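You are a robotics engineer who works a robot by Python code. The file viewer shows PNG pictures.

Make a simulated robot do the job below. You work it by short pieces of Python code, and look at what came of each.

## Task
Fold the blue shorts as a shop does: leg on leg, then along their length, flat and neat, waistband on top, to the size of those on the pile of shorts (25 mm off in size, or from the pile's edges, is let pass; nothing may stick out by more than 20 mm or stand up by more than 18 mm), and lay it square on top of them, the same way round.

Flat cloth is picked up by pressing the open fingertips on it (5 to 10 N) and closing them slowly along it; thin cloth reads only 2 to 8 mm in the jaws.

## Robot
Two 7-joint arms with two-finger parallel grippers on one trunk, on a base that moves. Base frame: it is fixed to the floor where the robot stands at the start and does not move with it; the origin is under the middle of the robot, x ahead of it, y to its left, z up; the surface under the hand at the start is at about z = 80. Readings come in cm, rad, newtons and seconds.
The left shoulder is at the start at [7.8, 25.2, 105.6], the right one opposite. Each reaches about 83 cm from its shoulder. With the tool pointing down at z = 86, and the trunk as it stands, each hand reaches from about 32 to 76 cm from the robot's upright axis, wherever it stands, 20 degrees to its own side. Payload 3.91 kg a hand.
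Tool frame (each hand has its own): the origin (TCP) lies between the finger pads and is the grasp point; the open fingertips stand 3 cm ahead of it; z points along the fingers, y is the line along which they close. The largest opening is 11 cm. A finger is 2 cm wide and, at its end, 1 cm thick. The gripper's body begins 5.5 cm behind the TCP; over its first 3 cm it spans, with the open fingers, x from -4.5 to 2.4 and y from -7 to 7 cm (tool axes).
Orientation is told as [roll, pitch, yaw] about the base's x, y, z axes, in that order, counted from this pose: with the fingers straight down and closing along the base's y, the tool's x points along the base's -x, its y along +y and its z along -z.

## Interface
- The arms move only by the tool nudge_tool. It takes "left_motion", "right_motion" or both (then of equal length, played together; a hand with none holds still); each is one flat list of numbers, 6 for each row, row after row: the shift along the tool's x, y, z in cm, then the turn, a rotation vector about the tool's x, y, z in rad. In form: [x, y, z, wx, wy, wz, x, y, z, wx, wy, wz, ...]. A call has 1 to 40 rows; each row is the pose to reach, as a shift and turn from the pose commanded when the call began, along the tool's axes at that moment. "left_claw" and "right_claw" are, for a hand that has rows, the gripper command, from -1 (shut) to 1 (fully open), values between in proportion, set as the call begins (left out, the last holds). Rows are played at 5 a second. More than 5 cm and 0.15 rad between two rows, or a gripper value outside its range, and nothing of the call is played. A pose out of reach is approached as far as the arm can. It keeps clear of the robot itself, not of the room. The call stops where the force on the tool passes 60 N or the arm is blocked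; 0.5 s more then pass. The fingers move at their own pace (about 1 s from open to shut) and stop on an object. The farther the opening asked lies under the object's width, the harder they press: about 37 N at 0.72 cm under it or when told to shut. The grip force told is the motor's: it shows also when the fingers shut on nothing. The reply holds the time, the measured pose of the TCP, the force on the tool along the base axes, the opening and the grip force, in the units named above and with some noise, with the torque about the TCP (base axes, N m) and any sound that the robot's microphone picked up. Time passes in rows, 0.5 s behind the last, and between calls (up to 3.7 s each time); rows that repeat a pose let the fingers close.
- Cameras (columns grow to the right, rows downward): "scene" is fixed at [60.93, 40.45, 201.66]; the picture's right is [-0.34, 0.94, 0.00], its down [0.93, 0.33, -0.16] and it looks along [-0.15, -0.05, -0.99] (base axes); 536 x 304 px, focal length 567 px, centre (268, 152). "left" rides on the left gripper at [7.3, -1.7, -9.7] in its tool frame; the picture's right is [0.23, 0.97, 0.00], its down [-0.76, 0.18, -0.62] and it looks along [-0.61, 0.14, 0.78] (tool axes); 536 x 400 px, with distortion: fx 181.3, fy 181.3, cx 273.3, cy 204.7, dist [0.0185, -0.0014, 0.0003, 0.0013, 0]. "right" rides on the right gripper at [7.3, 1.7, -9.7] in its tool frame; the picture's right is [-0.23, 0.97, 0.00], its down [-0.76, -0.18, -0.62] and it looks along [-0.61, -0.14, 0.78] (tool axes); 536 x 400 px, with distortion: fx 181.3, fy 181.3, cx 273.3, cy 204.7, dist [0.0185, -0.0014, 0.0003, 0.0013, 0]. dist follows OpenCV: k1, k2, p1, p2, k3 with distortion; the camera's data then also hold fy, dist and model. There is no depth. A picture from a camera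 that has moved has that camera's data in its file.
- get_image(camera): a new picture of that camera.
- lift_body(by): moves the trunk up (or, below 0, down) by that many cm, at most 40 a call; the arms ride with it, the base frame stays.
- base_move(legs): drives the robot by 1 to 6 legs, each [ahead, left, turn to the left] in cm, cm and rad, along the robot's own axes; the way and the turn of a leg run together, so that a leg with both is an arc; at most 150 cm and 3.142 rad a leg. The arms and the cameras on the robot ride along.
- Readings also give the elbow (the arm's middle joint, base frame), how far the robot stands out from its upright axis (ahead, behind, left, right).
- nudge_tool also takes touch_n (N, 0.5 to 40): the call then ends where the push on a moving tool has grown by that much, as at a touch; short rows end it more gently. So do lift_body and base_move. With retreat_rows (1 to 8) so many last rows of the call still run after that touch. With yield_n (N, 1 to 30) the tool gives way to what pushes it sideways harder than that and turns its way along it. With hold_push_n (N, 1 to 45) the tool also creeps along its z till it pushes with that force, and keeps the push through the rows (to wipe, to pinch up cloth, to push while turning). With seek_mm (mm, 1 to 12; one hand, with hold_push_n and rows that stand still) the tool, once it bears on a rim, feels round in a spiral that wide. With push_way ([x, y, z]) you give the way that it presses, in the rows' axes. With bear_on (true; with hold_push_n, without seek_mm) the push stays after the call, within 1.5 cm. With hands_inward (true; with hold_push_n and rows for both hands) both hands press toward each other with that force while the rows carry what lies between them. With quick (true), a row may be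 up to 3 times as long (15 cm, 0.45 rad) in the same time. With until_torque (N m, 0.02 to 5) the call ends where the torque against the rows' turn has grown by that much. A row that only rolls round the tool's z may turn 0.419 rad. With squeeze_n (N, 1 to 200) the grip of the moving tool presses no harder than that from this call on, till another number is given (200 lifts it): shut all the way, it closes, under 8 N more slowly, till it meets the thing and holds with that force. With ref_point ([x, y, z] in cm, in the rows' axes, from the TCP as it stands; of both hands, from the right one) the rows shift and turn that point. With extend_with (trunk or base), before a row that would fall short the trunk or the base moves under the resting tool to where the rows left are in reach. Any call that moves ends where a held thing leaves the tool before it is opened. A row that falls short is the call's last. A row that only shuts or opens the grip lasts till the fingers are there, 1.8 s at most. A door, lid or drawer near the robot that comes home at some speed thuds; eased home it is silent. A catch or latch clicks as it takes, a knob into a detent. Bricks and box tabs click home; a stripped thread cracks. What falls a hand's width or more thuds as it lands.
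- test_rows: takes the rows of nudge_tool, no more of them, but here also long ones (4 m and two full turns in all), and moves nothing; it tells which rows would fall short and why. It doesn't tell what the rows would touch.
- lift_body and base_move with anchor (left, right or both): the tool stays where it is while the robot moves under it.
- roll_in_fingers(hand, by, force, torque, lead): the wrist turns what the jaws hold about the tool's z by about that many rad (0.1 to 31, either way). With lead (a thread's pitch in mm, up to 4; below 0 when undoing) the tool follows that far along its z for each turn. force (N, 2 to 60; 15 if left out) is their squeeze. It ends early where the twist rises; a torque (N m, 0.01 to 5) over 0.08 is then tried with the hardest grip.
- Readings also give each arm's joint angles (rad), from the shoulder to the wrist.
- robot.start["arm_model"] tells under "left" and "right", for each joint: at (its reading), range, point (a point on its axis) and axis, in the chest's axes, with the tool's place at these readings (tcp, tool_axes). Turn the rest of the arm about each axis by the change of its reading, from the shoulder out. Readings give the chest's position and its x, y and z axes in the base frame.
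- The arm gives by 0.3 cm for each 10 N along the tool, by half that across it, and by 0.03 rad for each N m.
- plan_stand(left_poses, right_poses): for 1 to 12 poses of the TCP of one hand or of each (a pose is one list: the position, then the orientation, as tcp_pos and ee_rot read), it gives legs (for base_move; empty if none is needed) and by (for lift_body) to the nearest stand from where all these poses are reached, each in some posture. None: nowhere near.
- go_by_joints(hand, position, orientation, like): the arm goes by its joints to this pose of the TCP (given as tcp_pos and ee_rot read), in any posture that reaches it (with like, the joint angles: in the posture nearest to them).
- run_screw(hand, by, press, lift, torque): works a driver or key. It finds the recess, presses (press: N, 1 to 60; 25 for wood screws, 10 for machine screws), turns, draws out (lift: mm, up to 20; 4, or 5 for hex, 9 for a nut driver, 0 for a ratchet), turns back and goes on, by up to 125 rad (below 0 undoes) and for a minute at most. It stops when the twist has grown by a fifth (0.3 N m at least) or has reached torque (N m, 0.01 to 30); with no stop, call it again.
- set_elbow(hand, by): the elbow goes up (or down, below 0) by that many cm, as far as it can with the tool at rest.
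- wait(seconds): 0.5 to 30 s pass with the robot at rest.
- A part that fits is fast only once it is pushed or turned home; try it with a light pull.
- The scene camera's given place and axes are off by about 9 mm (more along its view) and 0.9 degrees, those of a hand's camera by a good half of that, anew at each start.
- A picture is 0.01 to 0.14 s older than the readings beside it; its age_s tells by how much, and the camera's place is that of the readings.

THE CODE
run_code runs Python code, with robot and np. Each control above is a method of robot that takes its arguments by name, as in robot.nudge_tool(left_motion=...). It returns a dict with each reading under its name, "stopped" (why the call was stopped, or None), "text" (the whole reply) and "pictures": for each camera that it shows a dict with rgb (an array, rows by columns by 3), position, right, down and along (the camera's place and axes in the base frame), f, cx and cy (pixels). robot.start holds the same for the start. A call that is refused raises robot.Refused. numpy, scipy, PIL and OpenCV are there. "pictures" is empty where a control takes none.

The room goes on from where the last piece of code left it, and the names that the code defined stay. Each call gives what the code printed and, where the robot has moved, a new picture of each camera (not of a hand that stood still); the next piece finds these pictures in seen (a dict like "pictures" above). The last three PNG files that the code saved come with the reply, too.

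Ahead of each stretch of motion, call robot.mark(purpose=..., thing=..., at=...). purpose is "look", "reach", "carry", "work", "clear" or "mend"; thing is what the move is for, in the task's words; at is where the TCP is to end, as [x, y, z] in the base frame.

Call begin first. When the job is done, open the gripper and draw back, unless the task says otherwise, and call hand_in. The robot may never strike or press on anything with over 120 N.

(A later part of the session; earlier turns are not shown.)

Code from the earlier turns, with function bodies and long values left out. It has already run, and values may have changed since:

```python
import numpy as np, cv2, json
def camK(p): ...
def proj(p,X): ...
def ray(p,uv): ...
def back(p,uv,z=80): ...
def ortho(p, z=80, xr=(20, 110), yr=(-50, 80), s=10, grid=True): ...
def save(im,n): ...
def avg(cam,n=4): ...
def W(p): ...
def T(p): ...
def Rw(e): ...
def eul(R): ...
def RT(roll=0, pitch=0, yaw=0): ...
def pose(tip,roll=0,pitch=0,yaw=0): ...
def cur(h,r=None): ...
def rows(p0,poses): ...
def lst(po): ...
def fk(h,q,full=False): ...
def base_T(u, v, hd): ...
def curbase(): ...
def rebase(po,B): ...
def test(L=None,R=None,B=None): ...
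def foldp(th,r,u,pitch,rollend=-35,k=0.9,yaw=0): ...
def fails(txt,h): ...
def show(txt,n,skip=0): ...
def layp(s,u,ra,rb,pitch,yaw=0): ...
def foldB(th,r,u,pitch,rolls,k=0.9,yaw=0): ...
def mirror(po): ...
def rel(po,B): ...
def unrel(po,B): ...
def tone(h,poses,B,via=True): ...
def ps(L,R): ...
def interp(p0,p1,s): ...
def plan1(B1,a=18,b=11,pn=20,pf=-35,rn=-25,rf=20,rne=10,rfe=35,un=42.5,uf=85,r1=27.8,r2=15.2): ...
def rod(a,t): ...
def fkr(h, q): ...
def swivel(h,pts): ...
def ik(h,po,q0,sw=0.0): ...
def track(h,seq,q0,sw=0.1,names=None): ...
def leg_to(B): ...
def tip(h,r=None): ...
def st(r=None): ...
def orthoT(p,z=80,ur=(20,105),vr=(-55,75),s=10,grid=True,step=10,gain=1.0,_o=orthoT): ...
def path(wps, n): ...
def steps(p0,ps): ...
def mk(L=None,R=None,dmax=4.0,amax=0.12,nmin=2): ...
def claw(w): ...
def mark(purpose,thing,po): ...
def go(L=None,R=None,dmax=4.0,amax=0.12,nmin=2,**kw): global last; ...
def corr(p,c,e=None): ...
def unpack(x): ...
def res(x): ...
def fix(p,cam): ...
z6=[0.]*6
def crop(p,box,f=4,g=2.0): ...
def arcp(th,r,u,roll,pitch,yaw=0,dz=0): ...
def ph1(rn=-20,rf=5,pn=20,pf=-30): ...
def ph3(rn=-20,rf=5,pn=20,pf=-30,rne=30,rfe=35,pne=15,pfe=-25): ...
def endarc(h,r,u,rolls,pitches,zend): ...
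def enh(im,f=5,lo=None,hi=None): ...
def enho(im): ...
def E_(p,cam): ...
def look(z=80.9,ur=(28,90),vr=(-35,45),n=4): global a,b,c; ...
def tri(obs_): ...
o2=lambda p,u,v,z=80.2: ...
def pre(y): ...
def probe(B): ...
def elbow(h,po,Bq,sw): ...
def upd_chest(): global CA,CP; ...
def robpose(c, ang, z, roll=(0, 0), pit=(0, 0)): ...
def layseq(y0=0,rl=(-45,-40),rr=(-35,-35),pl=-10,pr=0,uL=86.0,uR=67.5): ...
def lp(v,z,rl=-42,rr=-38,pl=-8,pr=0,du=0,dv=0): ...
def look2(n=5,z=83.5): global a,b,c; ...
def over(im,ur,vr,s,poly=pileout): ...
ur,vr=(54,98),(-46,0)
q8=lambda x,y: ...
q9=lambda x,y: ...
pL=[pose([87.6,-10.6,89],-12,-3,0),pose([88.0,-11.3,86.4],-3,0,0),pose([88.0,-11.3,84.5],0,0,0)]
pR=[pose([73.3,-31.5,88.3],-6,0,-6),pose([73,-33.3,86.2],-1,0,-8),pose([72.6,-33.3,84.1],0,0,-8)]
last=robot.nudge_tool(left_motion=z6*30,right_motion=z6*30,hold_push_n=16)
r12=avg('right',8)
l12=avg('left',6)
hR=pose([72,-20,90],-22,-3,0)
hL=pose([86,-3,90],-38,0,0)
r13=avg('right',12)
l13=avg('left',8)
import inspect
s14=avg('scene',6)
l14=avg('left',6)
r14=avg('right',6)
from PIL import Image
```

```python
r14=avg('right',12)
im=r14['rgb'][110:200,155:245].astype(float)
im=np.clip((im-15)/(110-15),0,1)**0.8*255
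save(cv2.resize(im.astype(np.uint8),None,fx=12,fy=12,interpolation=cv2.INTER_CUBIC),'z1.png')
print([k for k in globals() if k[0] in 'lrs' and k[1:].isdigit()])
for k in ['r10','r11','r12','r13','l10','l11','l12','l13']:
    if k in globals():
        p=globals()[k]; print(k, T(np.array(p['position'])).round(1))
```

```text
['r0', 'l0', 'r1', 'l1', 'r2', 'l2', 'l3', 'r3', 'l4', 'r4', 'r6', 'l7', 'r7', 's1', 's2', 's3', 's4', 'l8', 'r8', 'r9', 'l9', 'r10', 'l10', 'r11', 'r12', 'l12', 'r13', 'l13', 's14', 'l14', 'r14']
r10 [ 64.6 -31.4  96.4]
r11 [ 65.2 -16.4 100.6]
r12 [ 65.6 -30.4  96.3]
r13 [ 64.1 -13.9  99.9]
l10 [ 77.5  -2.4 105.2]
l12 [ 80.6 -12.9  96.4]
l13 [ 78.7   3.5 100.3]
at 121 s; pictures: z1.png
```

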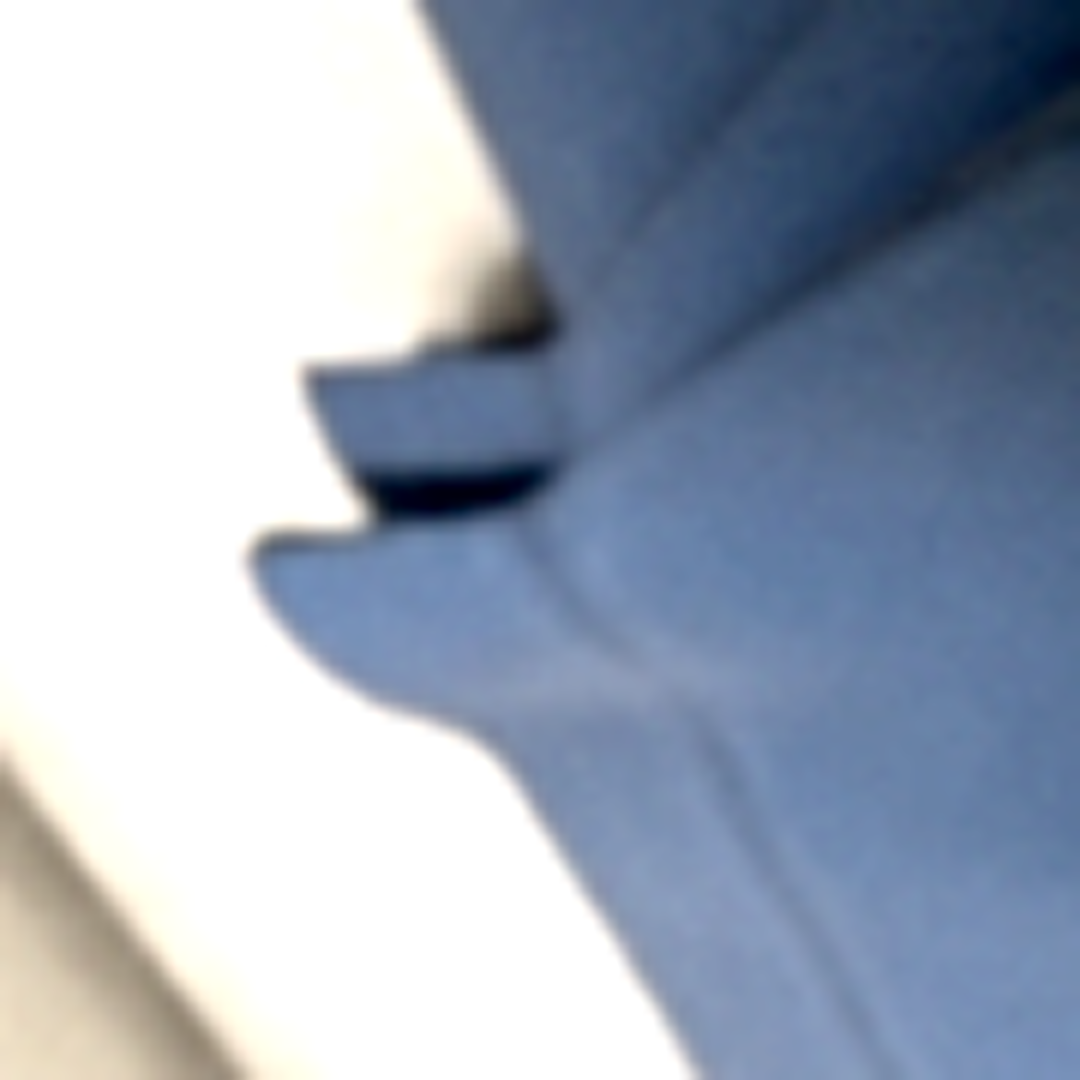

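```python
def crop(p,cam,pt,w=60,s=8,lo=10,hi=None):
    q=fix(p,cam);uv=proj(q,W(pt))[0]
    x0=int(max(0,uv[0]-w));y0=int(max(0,uv[1]-w));im=p['rgb'][y0:y0+2*w,x0:x0+2*w].astype(float)
    blue=(im[...,2]>im[...,0]*1.25)
    h=hi or np.percentile(im[...,2][blue],99)*1.15
    im=np.clip((im-lo)/(h-lo),0,1)**0.9*255
    o=cv2.resize(im.astype(np.uint8),None,fx=s,fy=s,interpolation=cv2.INTER_CUBIC)
    print(x0,y0,uv)
    return o
pt=[71.5,-34,85]
ims=[crop(globals()[k],'right',pt,50,7) for k in ('r10','r11','r12','r14')]
ims=[cv2.copyMakeBorder(i,0,700-i.shape[0],0,700-i.shape[1],0) for i in ims]
save(np.vstack([np.hstack(ims[:2]),np.hstack(ims[2:])]),'z1.png')
ims=[crop(globals()[k],'left',pt,40,9) for k in ('l10','l12','l14')]
ims=[cv2.copyMakeBorder(i,0,720-i.shape[0],0,720-i.shape[1],0) for i in ims]
save(np.hstack(ims),'z2.png')
```

```text
212 140 [262.86218445 190.16352714]
139 102 [189.28474697 152.07439898]
210 134 [260.5386186  184.05954665]
136 108 [186.75345605 158.61520451]
61 0 [101.32084343 -83.61425932]
0 0 [-1000. -1000.]
51 0 [  91.46663977 -103.67231862]
at 121 s; pictures: z1.png
```

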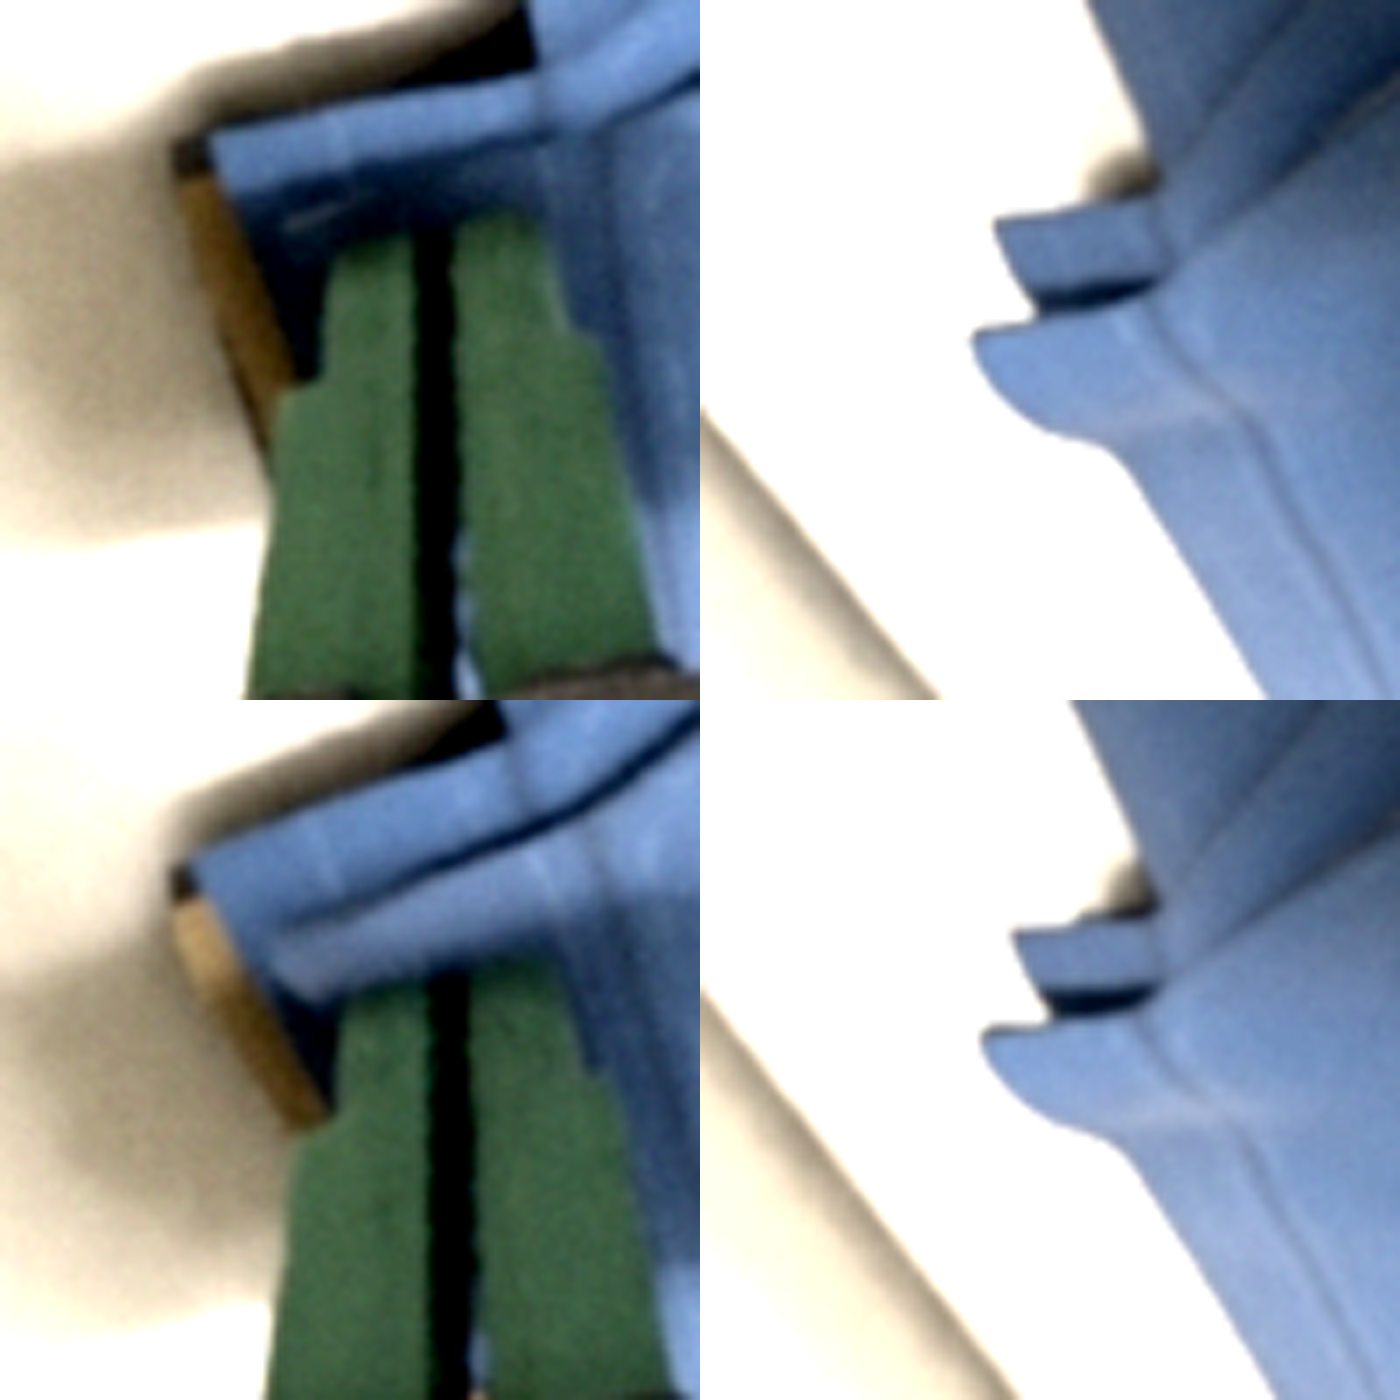

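```python
def axT(R): return np.array([T(R[:,i])-T(np.zeros(3)) for i in range(3)]).round(2)
for a_ in [(0,0,-90),(-20,0,-90),(0,-20,-90),(0,20,-90)]:
    po=pose([73.7,-33.3,84],*a_); print(a_,axT(po[1]).tolist()); print(test(R=[pose([73.7,-33.3,88],*a_),po])[:300])
print(last['right_joints'] if 'right_joints' in last else [k for k in last.keys()])
```

```text
(0, 0, -90) [[-0.0, 1.0, 0.0], [1.0, 0.0, 0.0], [0.0, 0.0, -1.0]]
every row is in reach
(-20, 0, -90) [[-0.0, 0.94, -0.34], [1.0, 0.0, -0.0], [0.0, -0.34, -0.94]]
every row is in reach
(0, -20, -90) [[-0.0, 1.0, -0.0], [0.94, 0.0, 0.34], [0.34, -0.0, -0.94]]
every row is in reach
(0, 20, -90) [[-0.0, 1.0, 0.0], [0.94, 0.0, -0.34], [-0.34, 0.0, -0.94]]
right hand would fall short: row 1, 2 (row 1: the arm is stretched; short by 4.5 cm and 0.489 rad; no clear posture reaches the last pose from here; it does with the base 10.0 cm ahead and 0.0 to the left; it does with the tool turned by [0.105, -0.506, 0.0] rad about the base axes; with extend_with
['stopped', 'text', 'time', 'left_tcp_pos', 'left_ee_rot', 'left_force', 'left_moment', 'left_finger_gap', 'left_grip_force', 'left_joint angles', 'left_elbow', 'right_tcp_pos', 'right_ee_rot', 'right_force', 'right_moment', 'right_finger_gap', 'right_grip_force', 'right_joint angles', 'right_elbow', "left joints allow a turn about the tool's z of", "right joints allow a turn about the tool's z of", 'trunk travel left (down, up)', 'robot x, y, heading', 'stands out', 'chest position', 'chest axes', 'stops so far', 'pictures']
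at 121 s; pictures: scene
```

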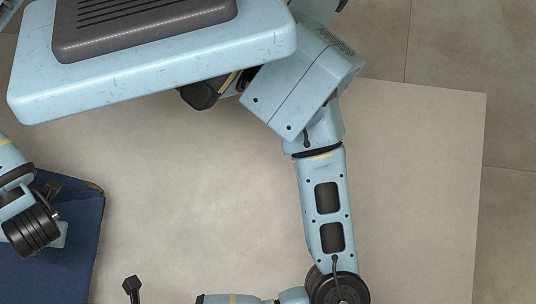

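```python
st()
print(last["right joints allow a turn about the tool's z of"])
for a_ in [(0,0,-90),(-20,0,-90),(-30,0,-90),(0,0,-8)]:
    for sw in (0,):
        po=pose([73.7,-33.3,84],*a_); print(a_,elbow('right',po,curbase(),sw))
print([ (j['range']) for j in robot.start['arm_model']['right']['joints']] if 'joints' in robot.start['arm_model']['right'] else robot.start['arm_model']['right'].keys())
```

```text
t 120.6 stopped None base [25.7 11.4] -33.3 chest [26.37, 14.84, 116.47]
  left tip [86.02 -2.95 89.12] z-axis [ 0.   -0.61 -0.79] F [ 0.  -0.3  0.1] gap 0.31 grip 0.1 elbow [ 75.  39. 106.] q [1.51, 0.934, -1.161, 1.71, 1.489, -0.986, 1.241]
  right tip [ 71.95 -20.1   89.15] z-axis [ 0.05 -0.37 -0.93] F [-0.2 -0.2  0.2] gap 0.35 grip 0.2 elbow [ 46. -29. 115.] q [1.997, 0.012, -1.749, 1.299, -1.848, 1.609, -2.431]
[5.585, -0.524]
(0, 0, -90) (array([ 43.2, -32.7, 110.6]), array([ 1.85,  0.14, -1.61,  0.8 , -1.64,  1.43, -1.49]), np.float64(0.0))
(-20, 0, -90) (array([ 43.9, -31.6, 109.9]), array([ 1.84,  0.1 , -1.64,  0.96, -2.  ,  1.52, -1.24]), np.float64(0.0))
(-30, 0, -90) (array([ 44.5, -30.3, 109.1]), array([ 1.81,  0.06, -1.66,  0.99, -2.16,  1.59, -1.16]), np.float64(0.0))
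(0, 0, -8) (array([ 43.2, -32.7, 110.6]), array([ 1.85,  0.14, -1.61,  0.8 , -1.64,  1.43, -2.92]), np.float64(0.0))
dict_keys(['at', 'range', 'point', 'axis', 'slides', 'tcp', 'tool_axes'])
at 121 s; pictures: none, as the robot has not moved
```

```python
po=pose([73.7,-30.0,87.6],-25,0,-90)
mark('mend','blue shorts: crease at the waistband end',pose([73.7,-33.3,83.8],0,0,-90))
go(R=[po],right_claw=claw(3.4),amax=0.14)
r15=avg('right',10)
def big(p,x0,x1,y0,y1,s,hi=None,lo=8):
    im=p['rgb'][y0:y1,x0:x1].astype(float)
    blue=(im[...,2]>im[...,0]*1.25)
    h=hi or np.percentile(im[...,2][blue],99)*1.25
    im=np.clip((im-lo)/(h-lo),0,1)**0.9*255
    return cv2.resize(im.astype(np.uint8),None,fx=s,fy=s,interpolation=cv2.INTER_CUBIC)
save(big(r15,150,450,60,260,5),'z1.png')
```

```text
t 124.1 stopped None base [25.7 11.4] -33.3 chest [26.36, 14.83, 116.47]
  left tip [86.01 -2.96 89.07] z-axis [ 0.   -0.61 -0.79] F [-0.2 -0.3  0.2] gap 0.31 grip 0.1 elbow [ 75.  39. 106.] q [1.51, 0.934, -1.161, 1.709, 1.489, -0.984, 1.241]
  right tip [ 73.69 -30.02  87.61] z-axis [ 0.   -0.42 -0.91] F [-0.3 -0.3  0.3] gap 3.43 grip 0.0 elbow [ 45. -31. 112.] q [1.906, 0.068, -1.672, 1.072, -1.998, 1.614, -1.114]
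at 124 s; pictures: scene, right, z1.png
```

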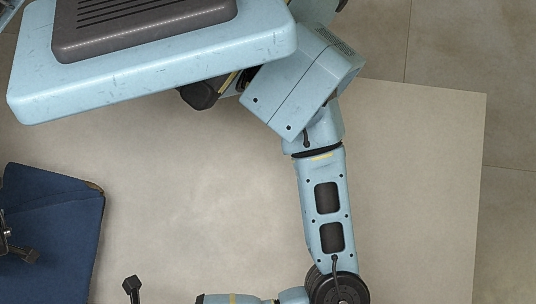

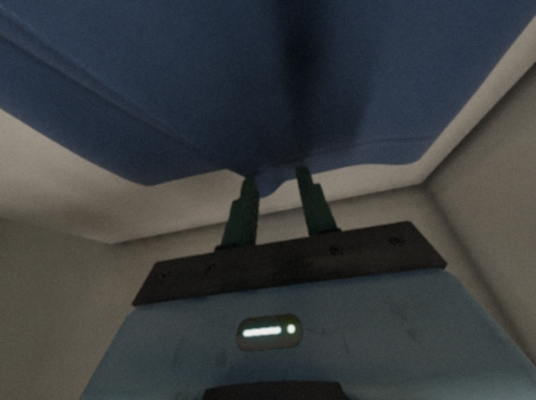

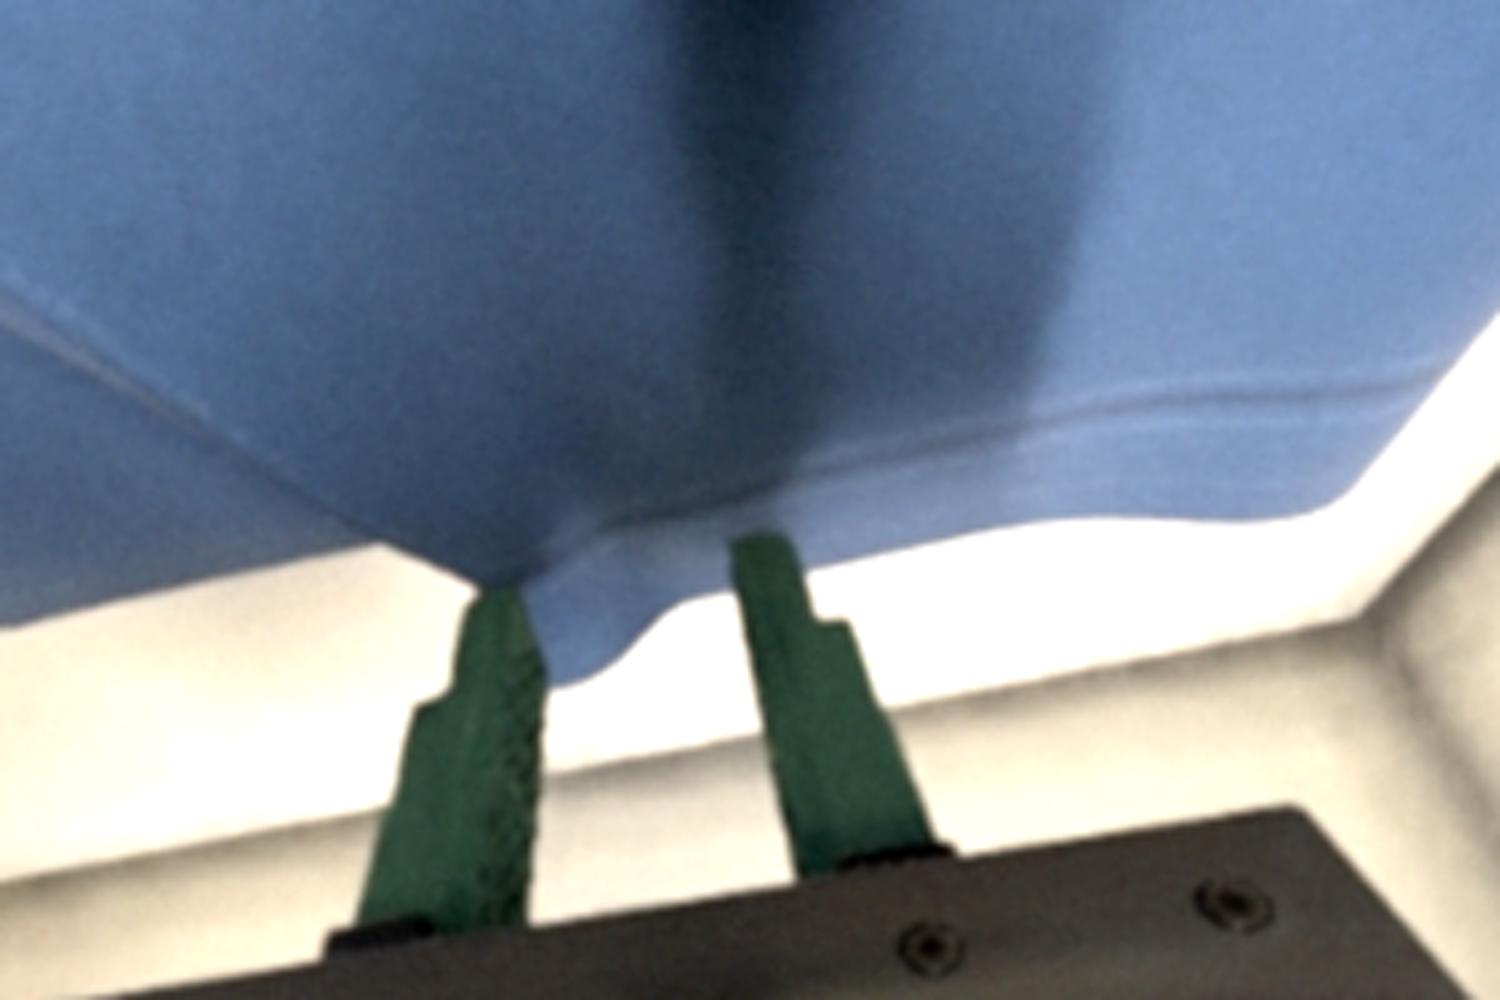

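```python
def sideV(p,cam,v,ur=(66,92),zr=(80,90),s=50,hi=None):
    q=fix(p,cam)
    us=np.arange(ur[0],ur[1],1/s);zs=np.arange(zr[1],zr[0],-1/s)
    U,Z=np.meshgrid(us,zs)
    P=np.stack([U.ravel(),np.full(U.size,v),Z.ravel()],1)
    Rw_=np.array([W([1,0,0])-W([0,0,0]),W([0,1,0])-W([0,0,0]),W([0,0,1])-W([0,0,0])])
    PW=P@Rw_+W([0,0,0])
    uv=proj(q,PW).astype(np.float32)
    im=cv2.remap(p['rgb'],uv[:,0].reshape(U.shape),uv[:,1].reshape(U.shape),cv2.INTER_CUBIC).astype(float)
    im=(np.clip((im-8)/((hi or 130)-8),0,1)**0.9*255).astype(np.uint8).copy()
    for z in range(int(zr[0]),int(zr[1])+1):
        y=int((zr[1]-z)*s);cv2.line(im,(0,y),(im.shape[1],y),(255,0,0),1);cv2.putText(im,str(z),(2,y-2),0,0.5,(255,0,0),1)
    for u in range(int(ur[0]),int(ur[1])+1,2):
        x=int((u-ur[0])*s);cv2.line(im,(x,0),(x,im.shape[0]),(255,160,0),1);cv2.putText(im,str(u),(x+2,14),0,0.5,(255,0,0),1)
    return im
save(np.vstack([sideV(r15,'right',-35,zr=(81,88)),sideV(r14,'right',-35,zr=(81,88)),sideV(l14,'left',-35,zr=(81,88),hi=180)]),'z1.png')
```

```text
at 124 s; pictures: z1.png
```

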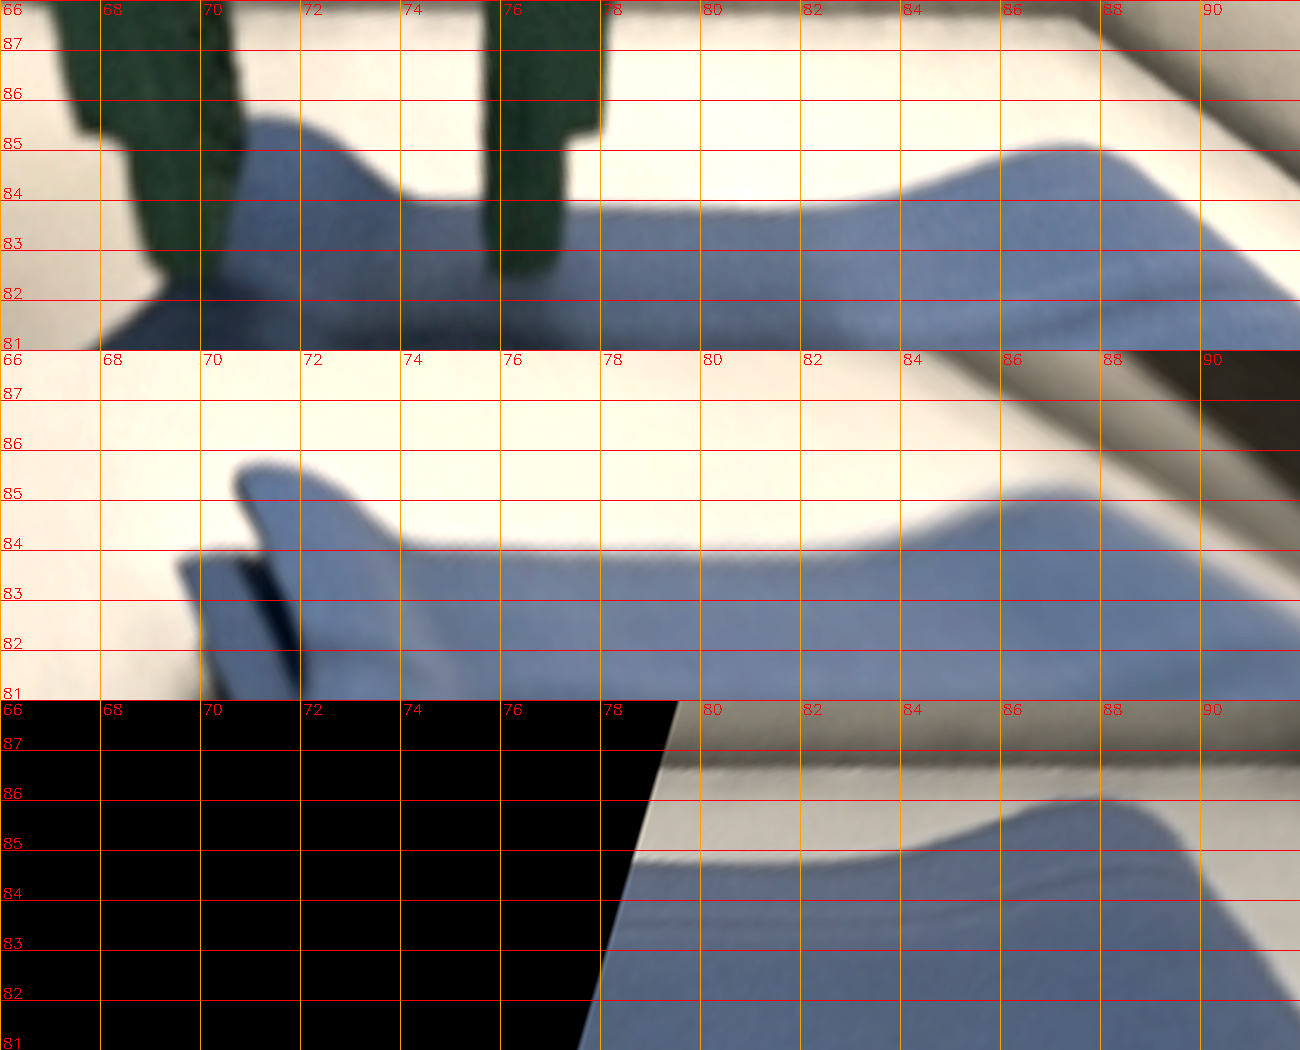

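```python
p1=pose([74.0,-32.9,86.8],-6,0,-90);p2=pose([74.0,-33.2,84.3],0,0,-90)
mark('mend','blue shorts: crease at the waistband end',pose([74.0,-33.2,83.7],0,0,-90))
go(R=[p1,p2],dmax=1.6,amax=0.12)
last=robot.nudge_tool(right_motion=z6*4,hold_push_n=5);st()
r16=avg('right',8)
save(np.rot90(big(r16,180,380,110,240,7),2).copy(),'z1.png')
```

```text
t 125.8 stopped None base [25.7 11.4] -33.3 chest [26.36, 14.84, 116.47]
  left tip [86.01 -2.94 89.07] z-axis [ 0.   -0.61 -0.79] F [-0.2 -0.2  0.1] gap 0.31 grip 0.1 elbow [ 75.  39. 106.] q [1.51, 0.934, -1.161, 1.709, 1.489, -0.984, 1.241]
  right tip [ 74.   -33.18  84.26] z-axis [ 0.  0. -1.] F [-0.3  0.3  0.4] gap 3.43 grip 0.4 elbow [ 43. -32. 110.] q [1.815, 0.133, -1.484, 0.784, -1.747, 1.478, -1.503]
t 127.0 stopped None base [25.7 11.4] -33.3 chest [26.35, 14.85, 116.47]
  left tip [86.   -2.94 89.06] z-axis [ 0.   -0.61 -0.79] F [-0.1 -0.2  0.1] gap 0.31 grip 0.1 elbow [ 75.  39. 106.] q [1.508, 0.934, -1.161, 1.709, 1.489, -0.984, 1.239]
  right tip [ 74.02 -33.15  83.9 ] z-axis [ 0. -0. -1.] F [-0.3  0.3  3.2] gap 3.35 grip 0.0 elbow [ 43. -32. 109.] q [1.81, 0.131, -1.485, 0.778, -1.751, 1.471, -1.503]
at 127 s; pictures: scene, right, z1.png
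```

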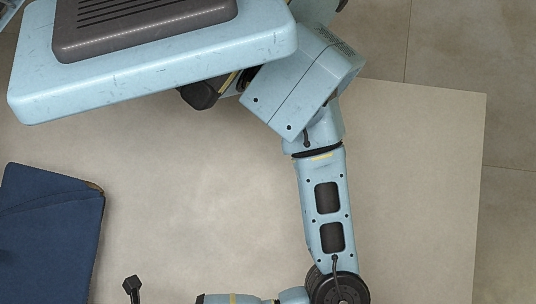

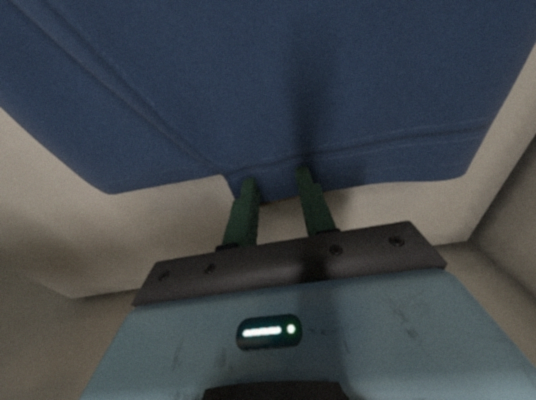

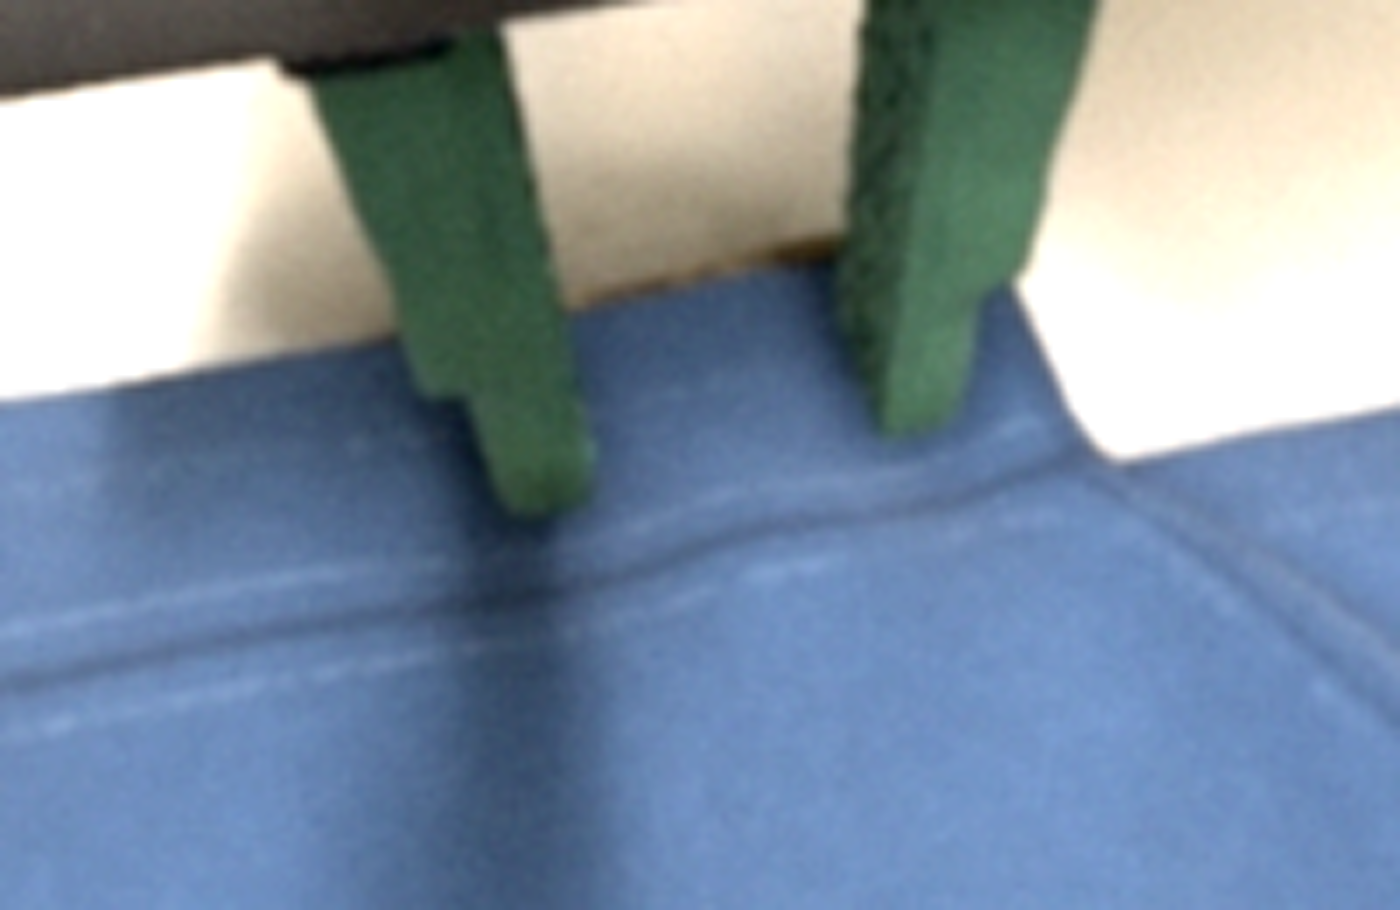

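```python
last=robot.nudge_tool(right_motion=z6*5,hold_push_n=5,right_claw=claw(2.2),squeeze_n=7.5);st()
r17=avg('right',8)
save(np.rot90(big(r17,180,380,110,240,7),2).copy(),'z1.png')
```

```text
t 129.2 stopped None base [25.7 11.4] -33.3 chest [26.34, 14.85, 116.47]
  left tip [85.99 -2.93 89.07] z-axis [ 0.   -0.61 -0.79] F [-0.1 -0.2  0.1] gap 0.31 grip 0.1 elbow [ 75.  39. 106.] q [1.51, 0.934, -1.161, 1.709, 1.489, -0.984, 1.239]
  right tip [ 74.09 -33.12  83.82] z-axis [ 0.01 -0.   -1.  ] F [-0.4 -0.4  4.5] gap 2.03 grip 1.4 elbow [ 43. -32. 109.] q [1.808, 0.127, -1.487, 0.775, -1.752, 1.468, -1.504]
at 130 s; pictures: scene, right, z1.png
```

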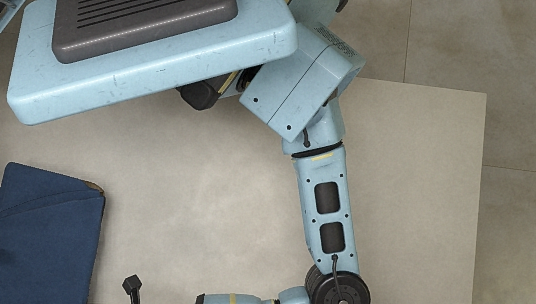

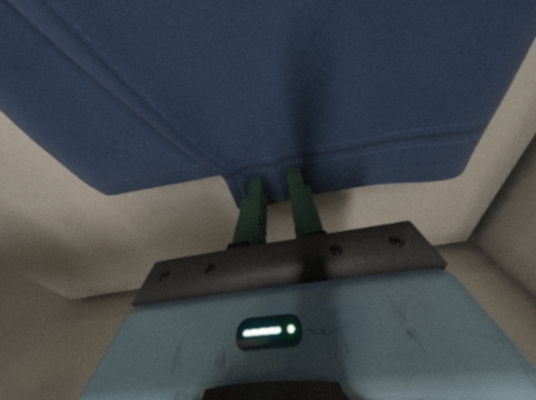

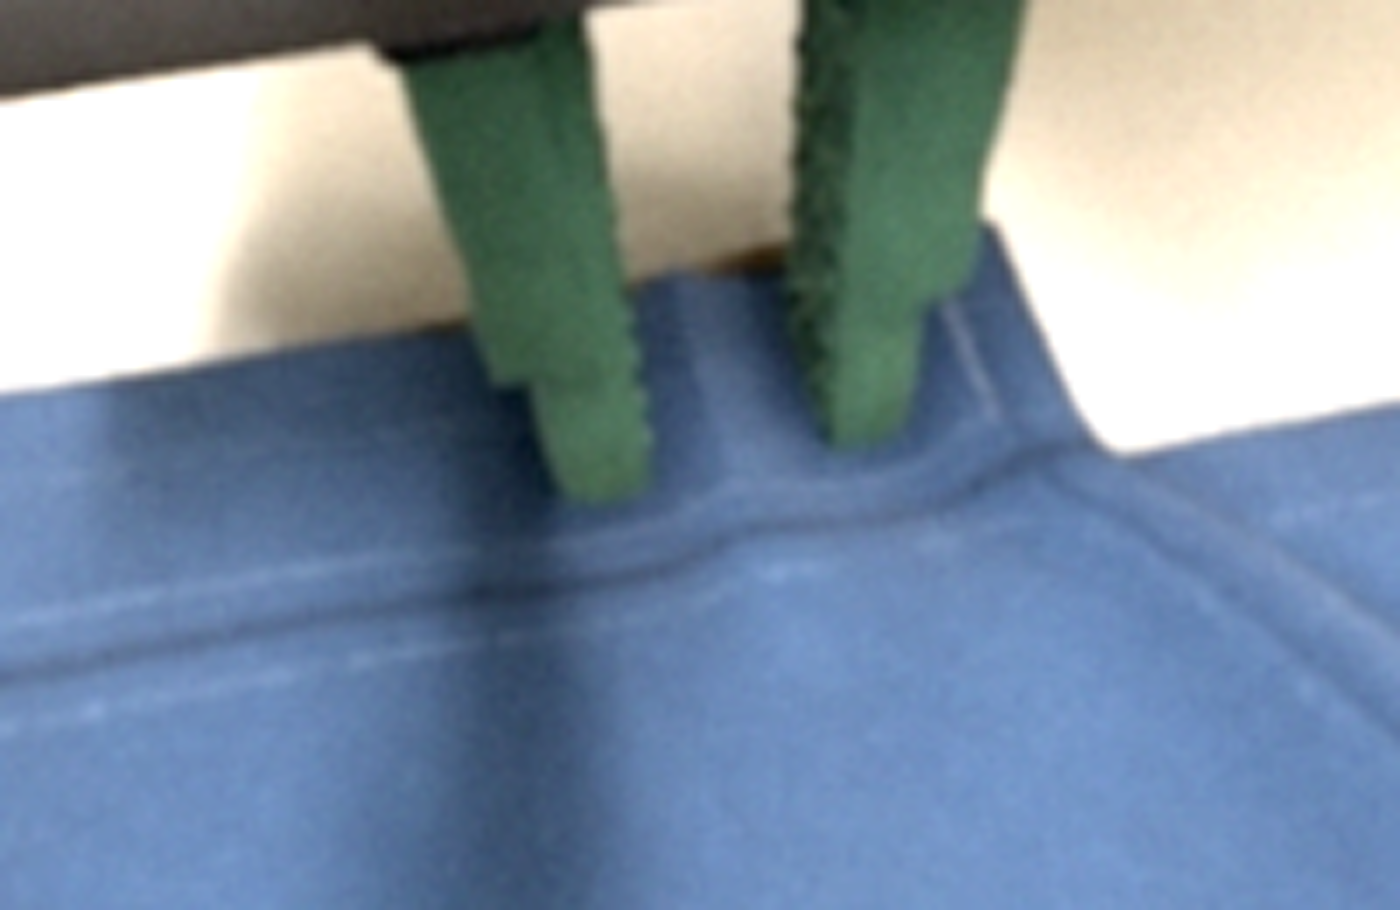

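```python
a_=[sideV(p,'right',v,ur=(68,80),zr=(81,87),s=55) for v in (-35,-31.3) for p in (r16,r17)]
save(np.vstack([np.hstack(a_[:2]),np.hstack(a_[2:])]),'z1.png')
o=[orthoT(E_(p,'right'),z=84,ur=(66,92),vr=(-38,-24),s=40,step=2) for p in (r16,r17)]
save(np.hstack(o),'z2.png')
```

```text
at 130 s; pictures: z1.png, z2.png
```

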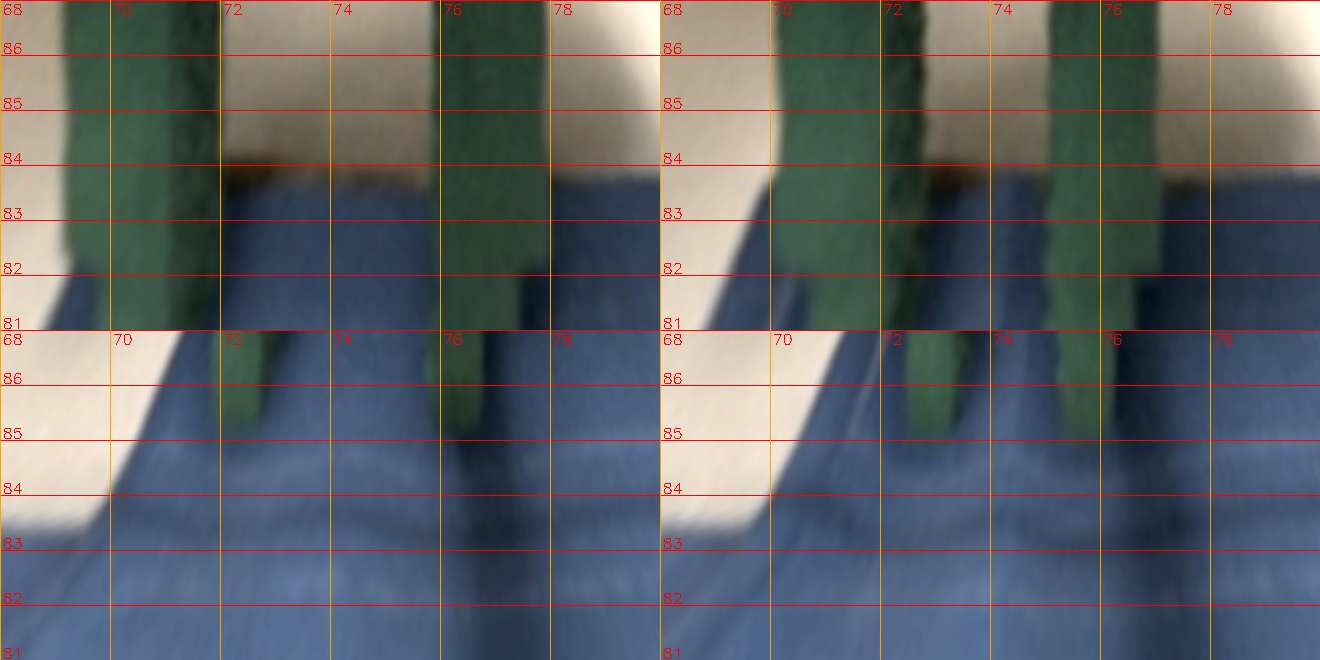

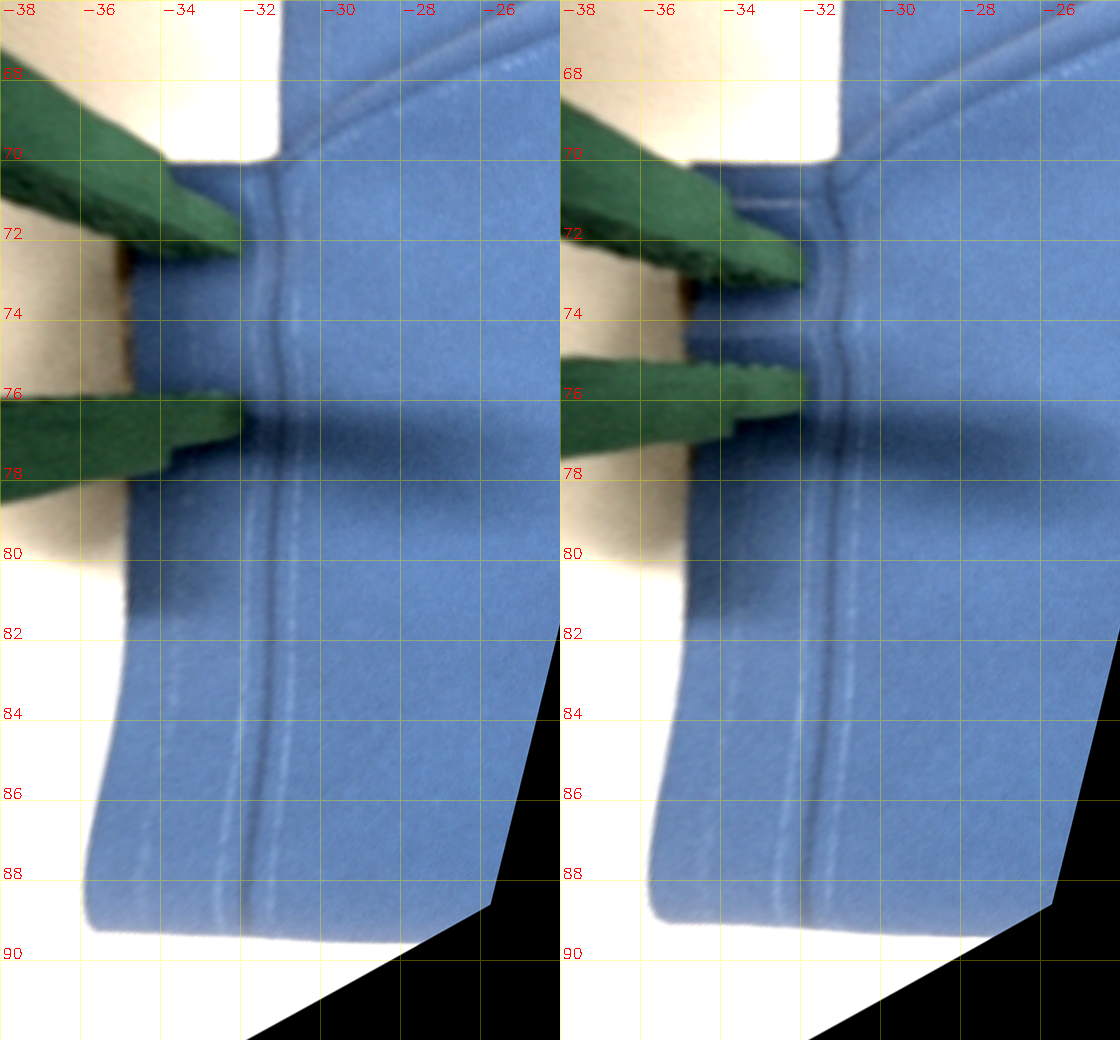

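```python
last=robot.nudge_tool(right_motion=z6*4,hold_push_n=5,right_claw=claw(1.45));st()
r18=avg('right',8)
save(np.rot90(big(r18,180,380,110,240,7),2).copy(),'z1.png')
a_=[sideV(p,'right',v,ur=(68,80),zr=(81,87),s=55) for v in (-35,-31.3) for p in (r17,r18)]
save(np.vstack([np.hstack(a_[:2]),np.hstack(a_[2:])]),'z2.png')
```

```text
t 131.6 stopped None base [25.7 11.4] -33.3 chest [26.35, 14.85, 116.47]
  left tip [86.   -2.94 89.06] z-axis [ 0.   -0.61 -0.79] F [-0.1 -0.1  0.1] gap 0.31 grip 0.0 elbow [ 75.  39. 106.] q [1.51, 0.934, -1.161, 1.709, 1.489, -0.984, 1.241]
  right tip [ 74.06 -33.12  83.82] z-axis [ 0. -0. -1.] F [ 0.5 -0.3  4.7] gap 1.4 grip 1.2 elbow [ 43. -32. 109.] q [1.81, 0.126, -1.489, 0.773, -1.754, 1.471, -1.504]
at 133 s; pictures: scene, right, z1.png, z2.png
```

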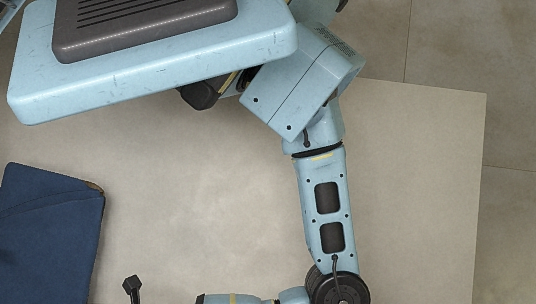

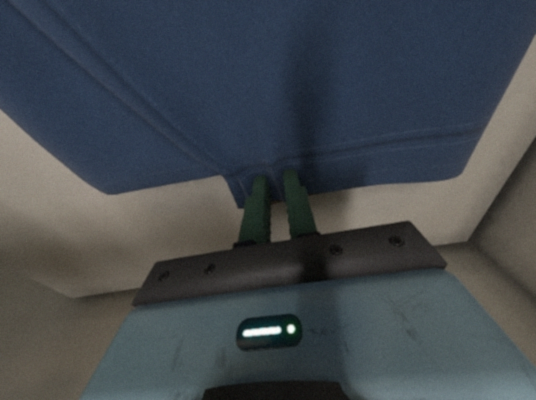

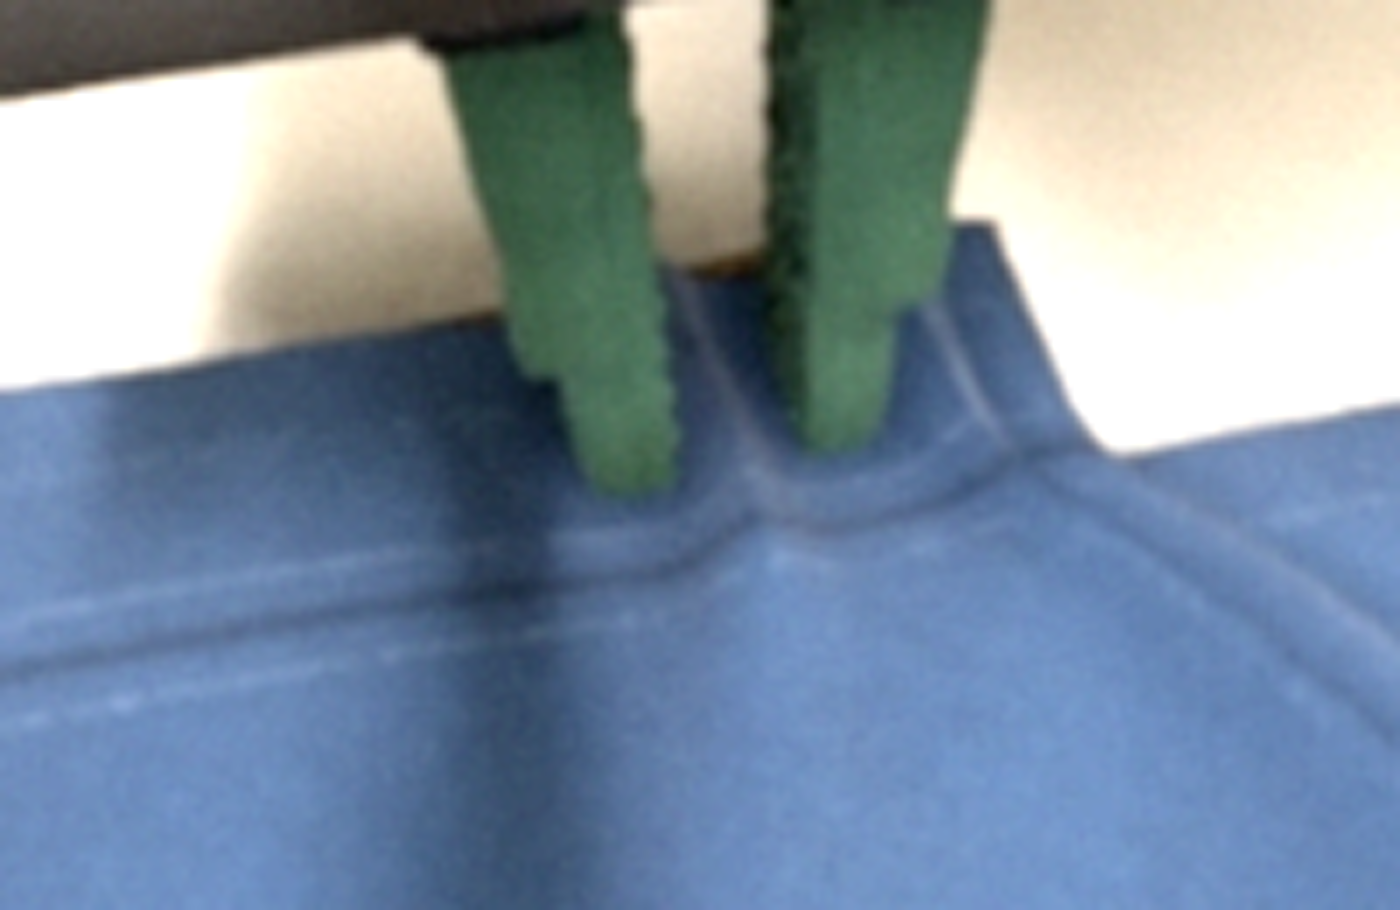

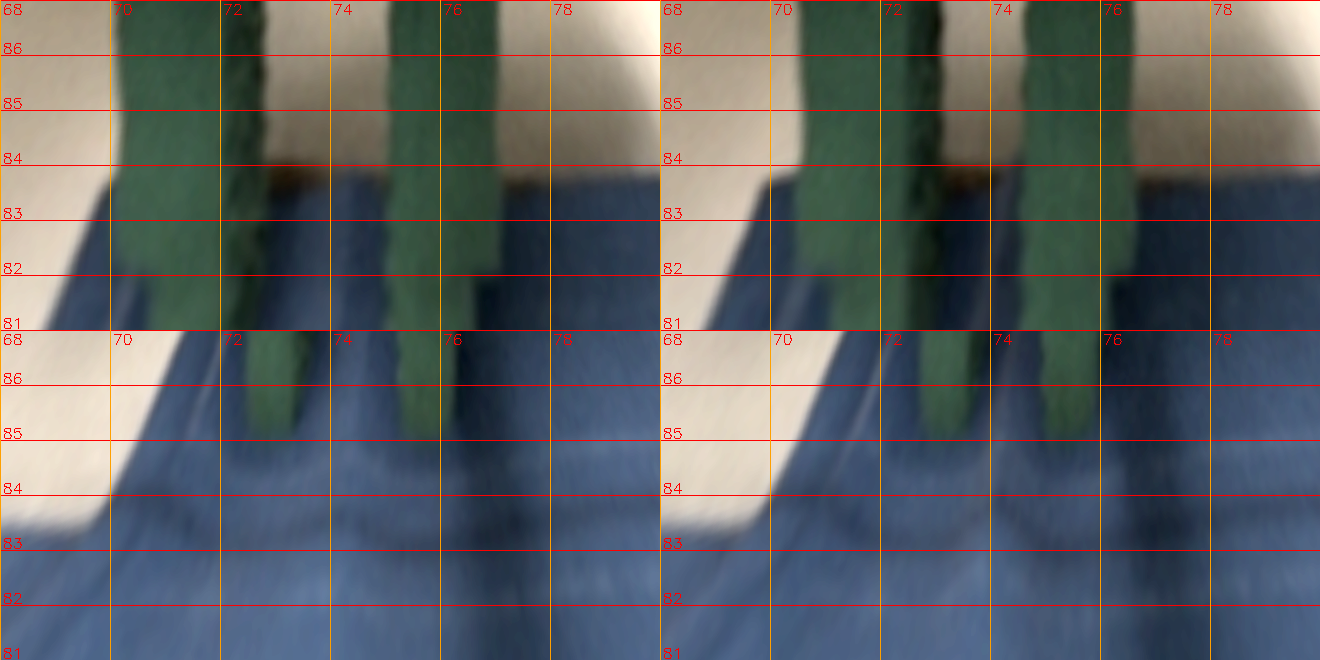

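```python
last=robot.nudge_tool(right_motion=z6*4,hold_push_n=4,right_claw=claw(3.6));st()
r19=avg('right',6)
po=pose([72.8,-29.0,88.2],-25,0,-90)
mark('clear','blue shorts',po)
go(R=[pose([74.0,-33.0,86.3],0,0,-90),po],dmax=2.0,amax=0.12)
r20=avg('right',10)
save(np.vstack([np.rot90(big(p,180,380,110,240,6),2) for p in (r19,r20)]).copy(),'z1.png')
save(np.vstack([sideV(r15,'right',-35,zr=(81,88)),sideV(r20,'right',-35,zr=(81,88))]),'z2.png')
```

```text
t 137.7 stopped None base [25.7 11.4] -33.3 chest [26.34, 14.85, 116.47]
  left tip [86.   -2.94 89.08] z-axis [ 0.   -0.61 -0.79] F [-0.1 -0.3  0.1] gap 0.31 grip 0.0 elbow [ 75.  39. 106.] q [1.51, 0.934, -1.161, 1.709, 1.489, -0.984, 1.241]
  right tip [ 74.09 -33.13  83.83] z-axis [ 0.   -0.01 -1.  ] F [ 0.2 -0.5  4.4] gap 3.55 grip 0.0 elbow [ 43. -32. 109.] q [1.81, 0.127, -1.489, 0.773, -1.754, 1.47, -1.503]
t 140.5 stopped None base [25.7 11.4] -33.3 chest [26.37, 14.85, 116.47]
  left tip [86.02 -2.95 89.07] z-axis [ 0.   -0.61 -0.79] F [-0.1 -0.4  0.2] gap 0.31 grip 0.1 elbow [ 75.  39. 106.] q [1.51, 0.934, -1.161, 1.709, 1.489, -0.984, 1.241]
  right tip [ 72.71 -29.09  88.14] z-axis [-0.   -0.42 -0.91] F [-0.2 -0.5  0.3] gap 3.59 grip 0.2 elbow [ 45. -31. 112.] q [1.92, 0.087, -1.677, 1.145, -1.983, 1.642, -1.077]
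at 140 s; pictures: scene, right, z1.png, z2.png
```

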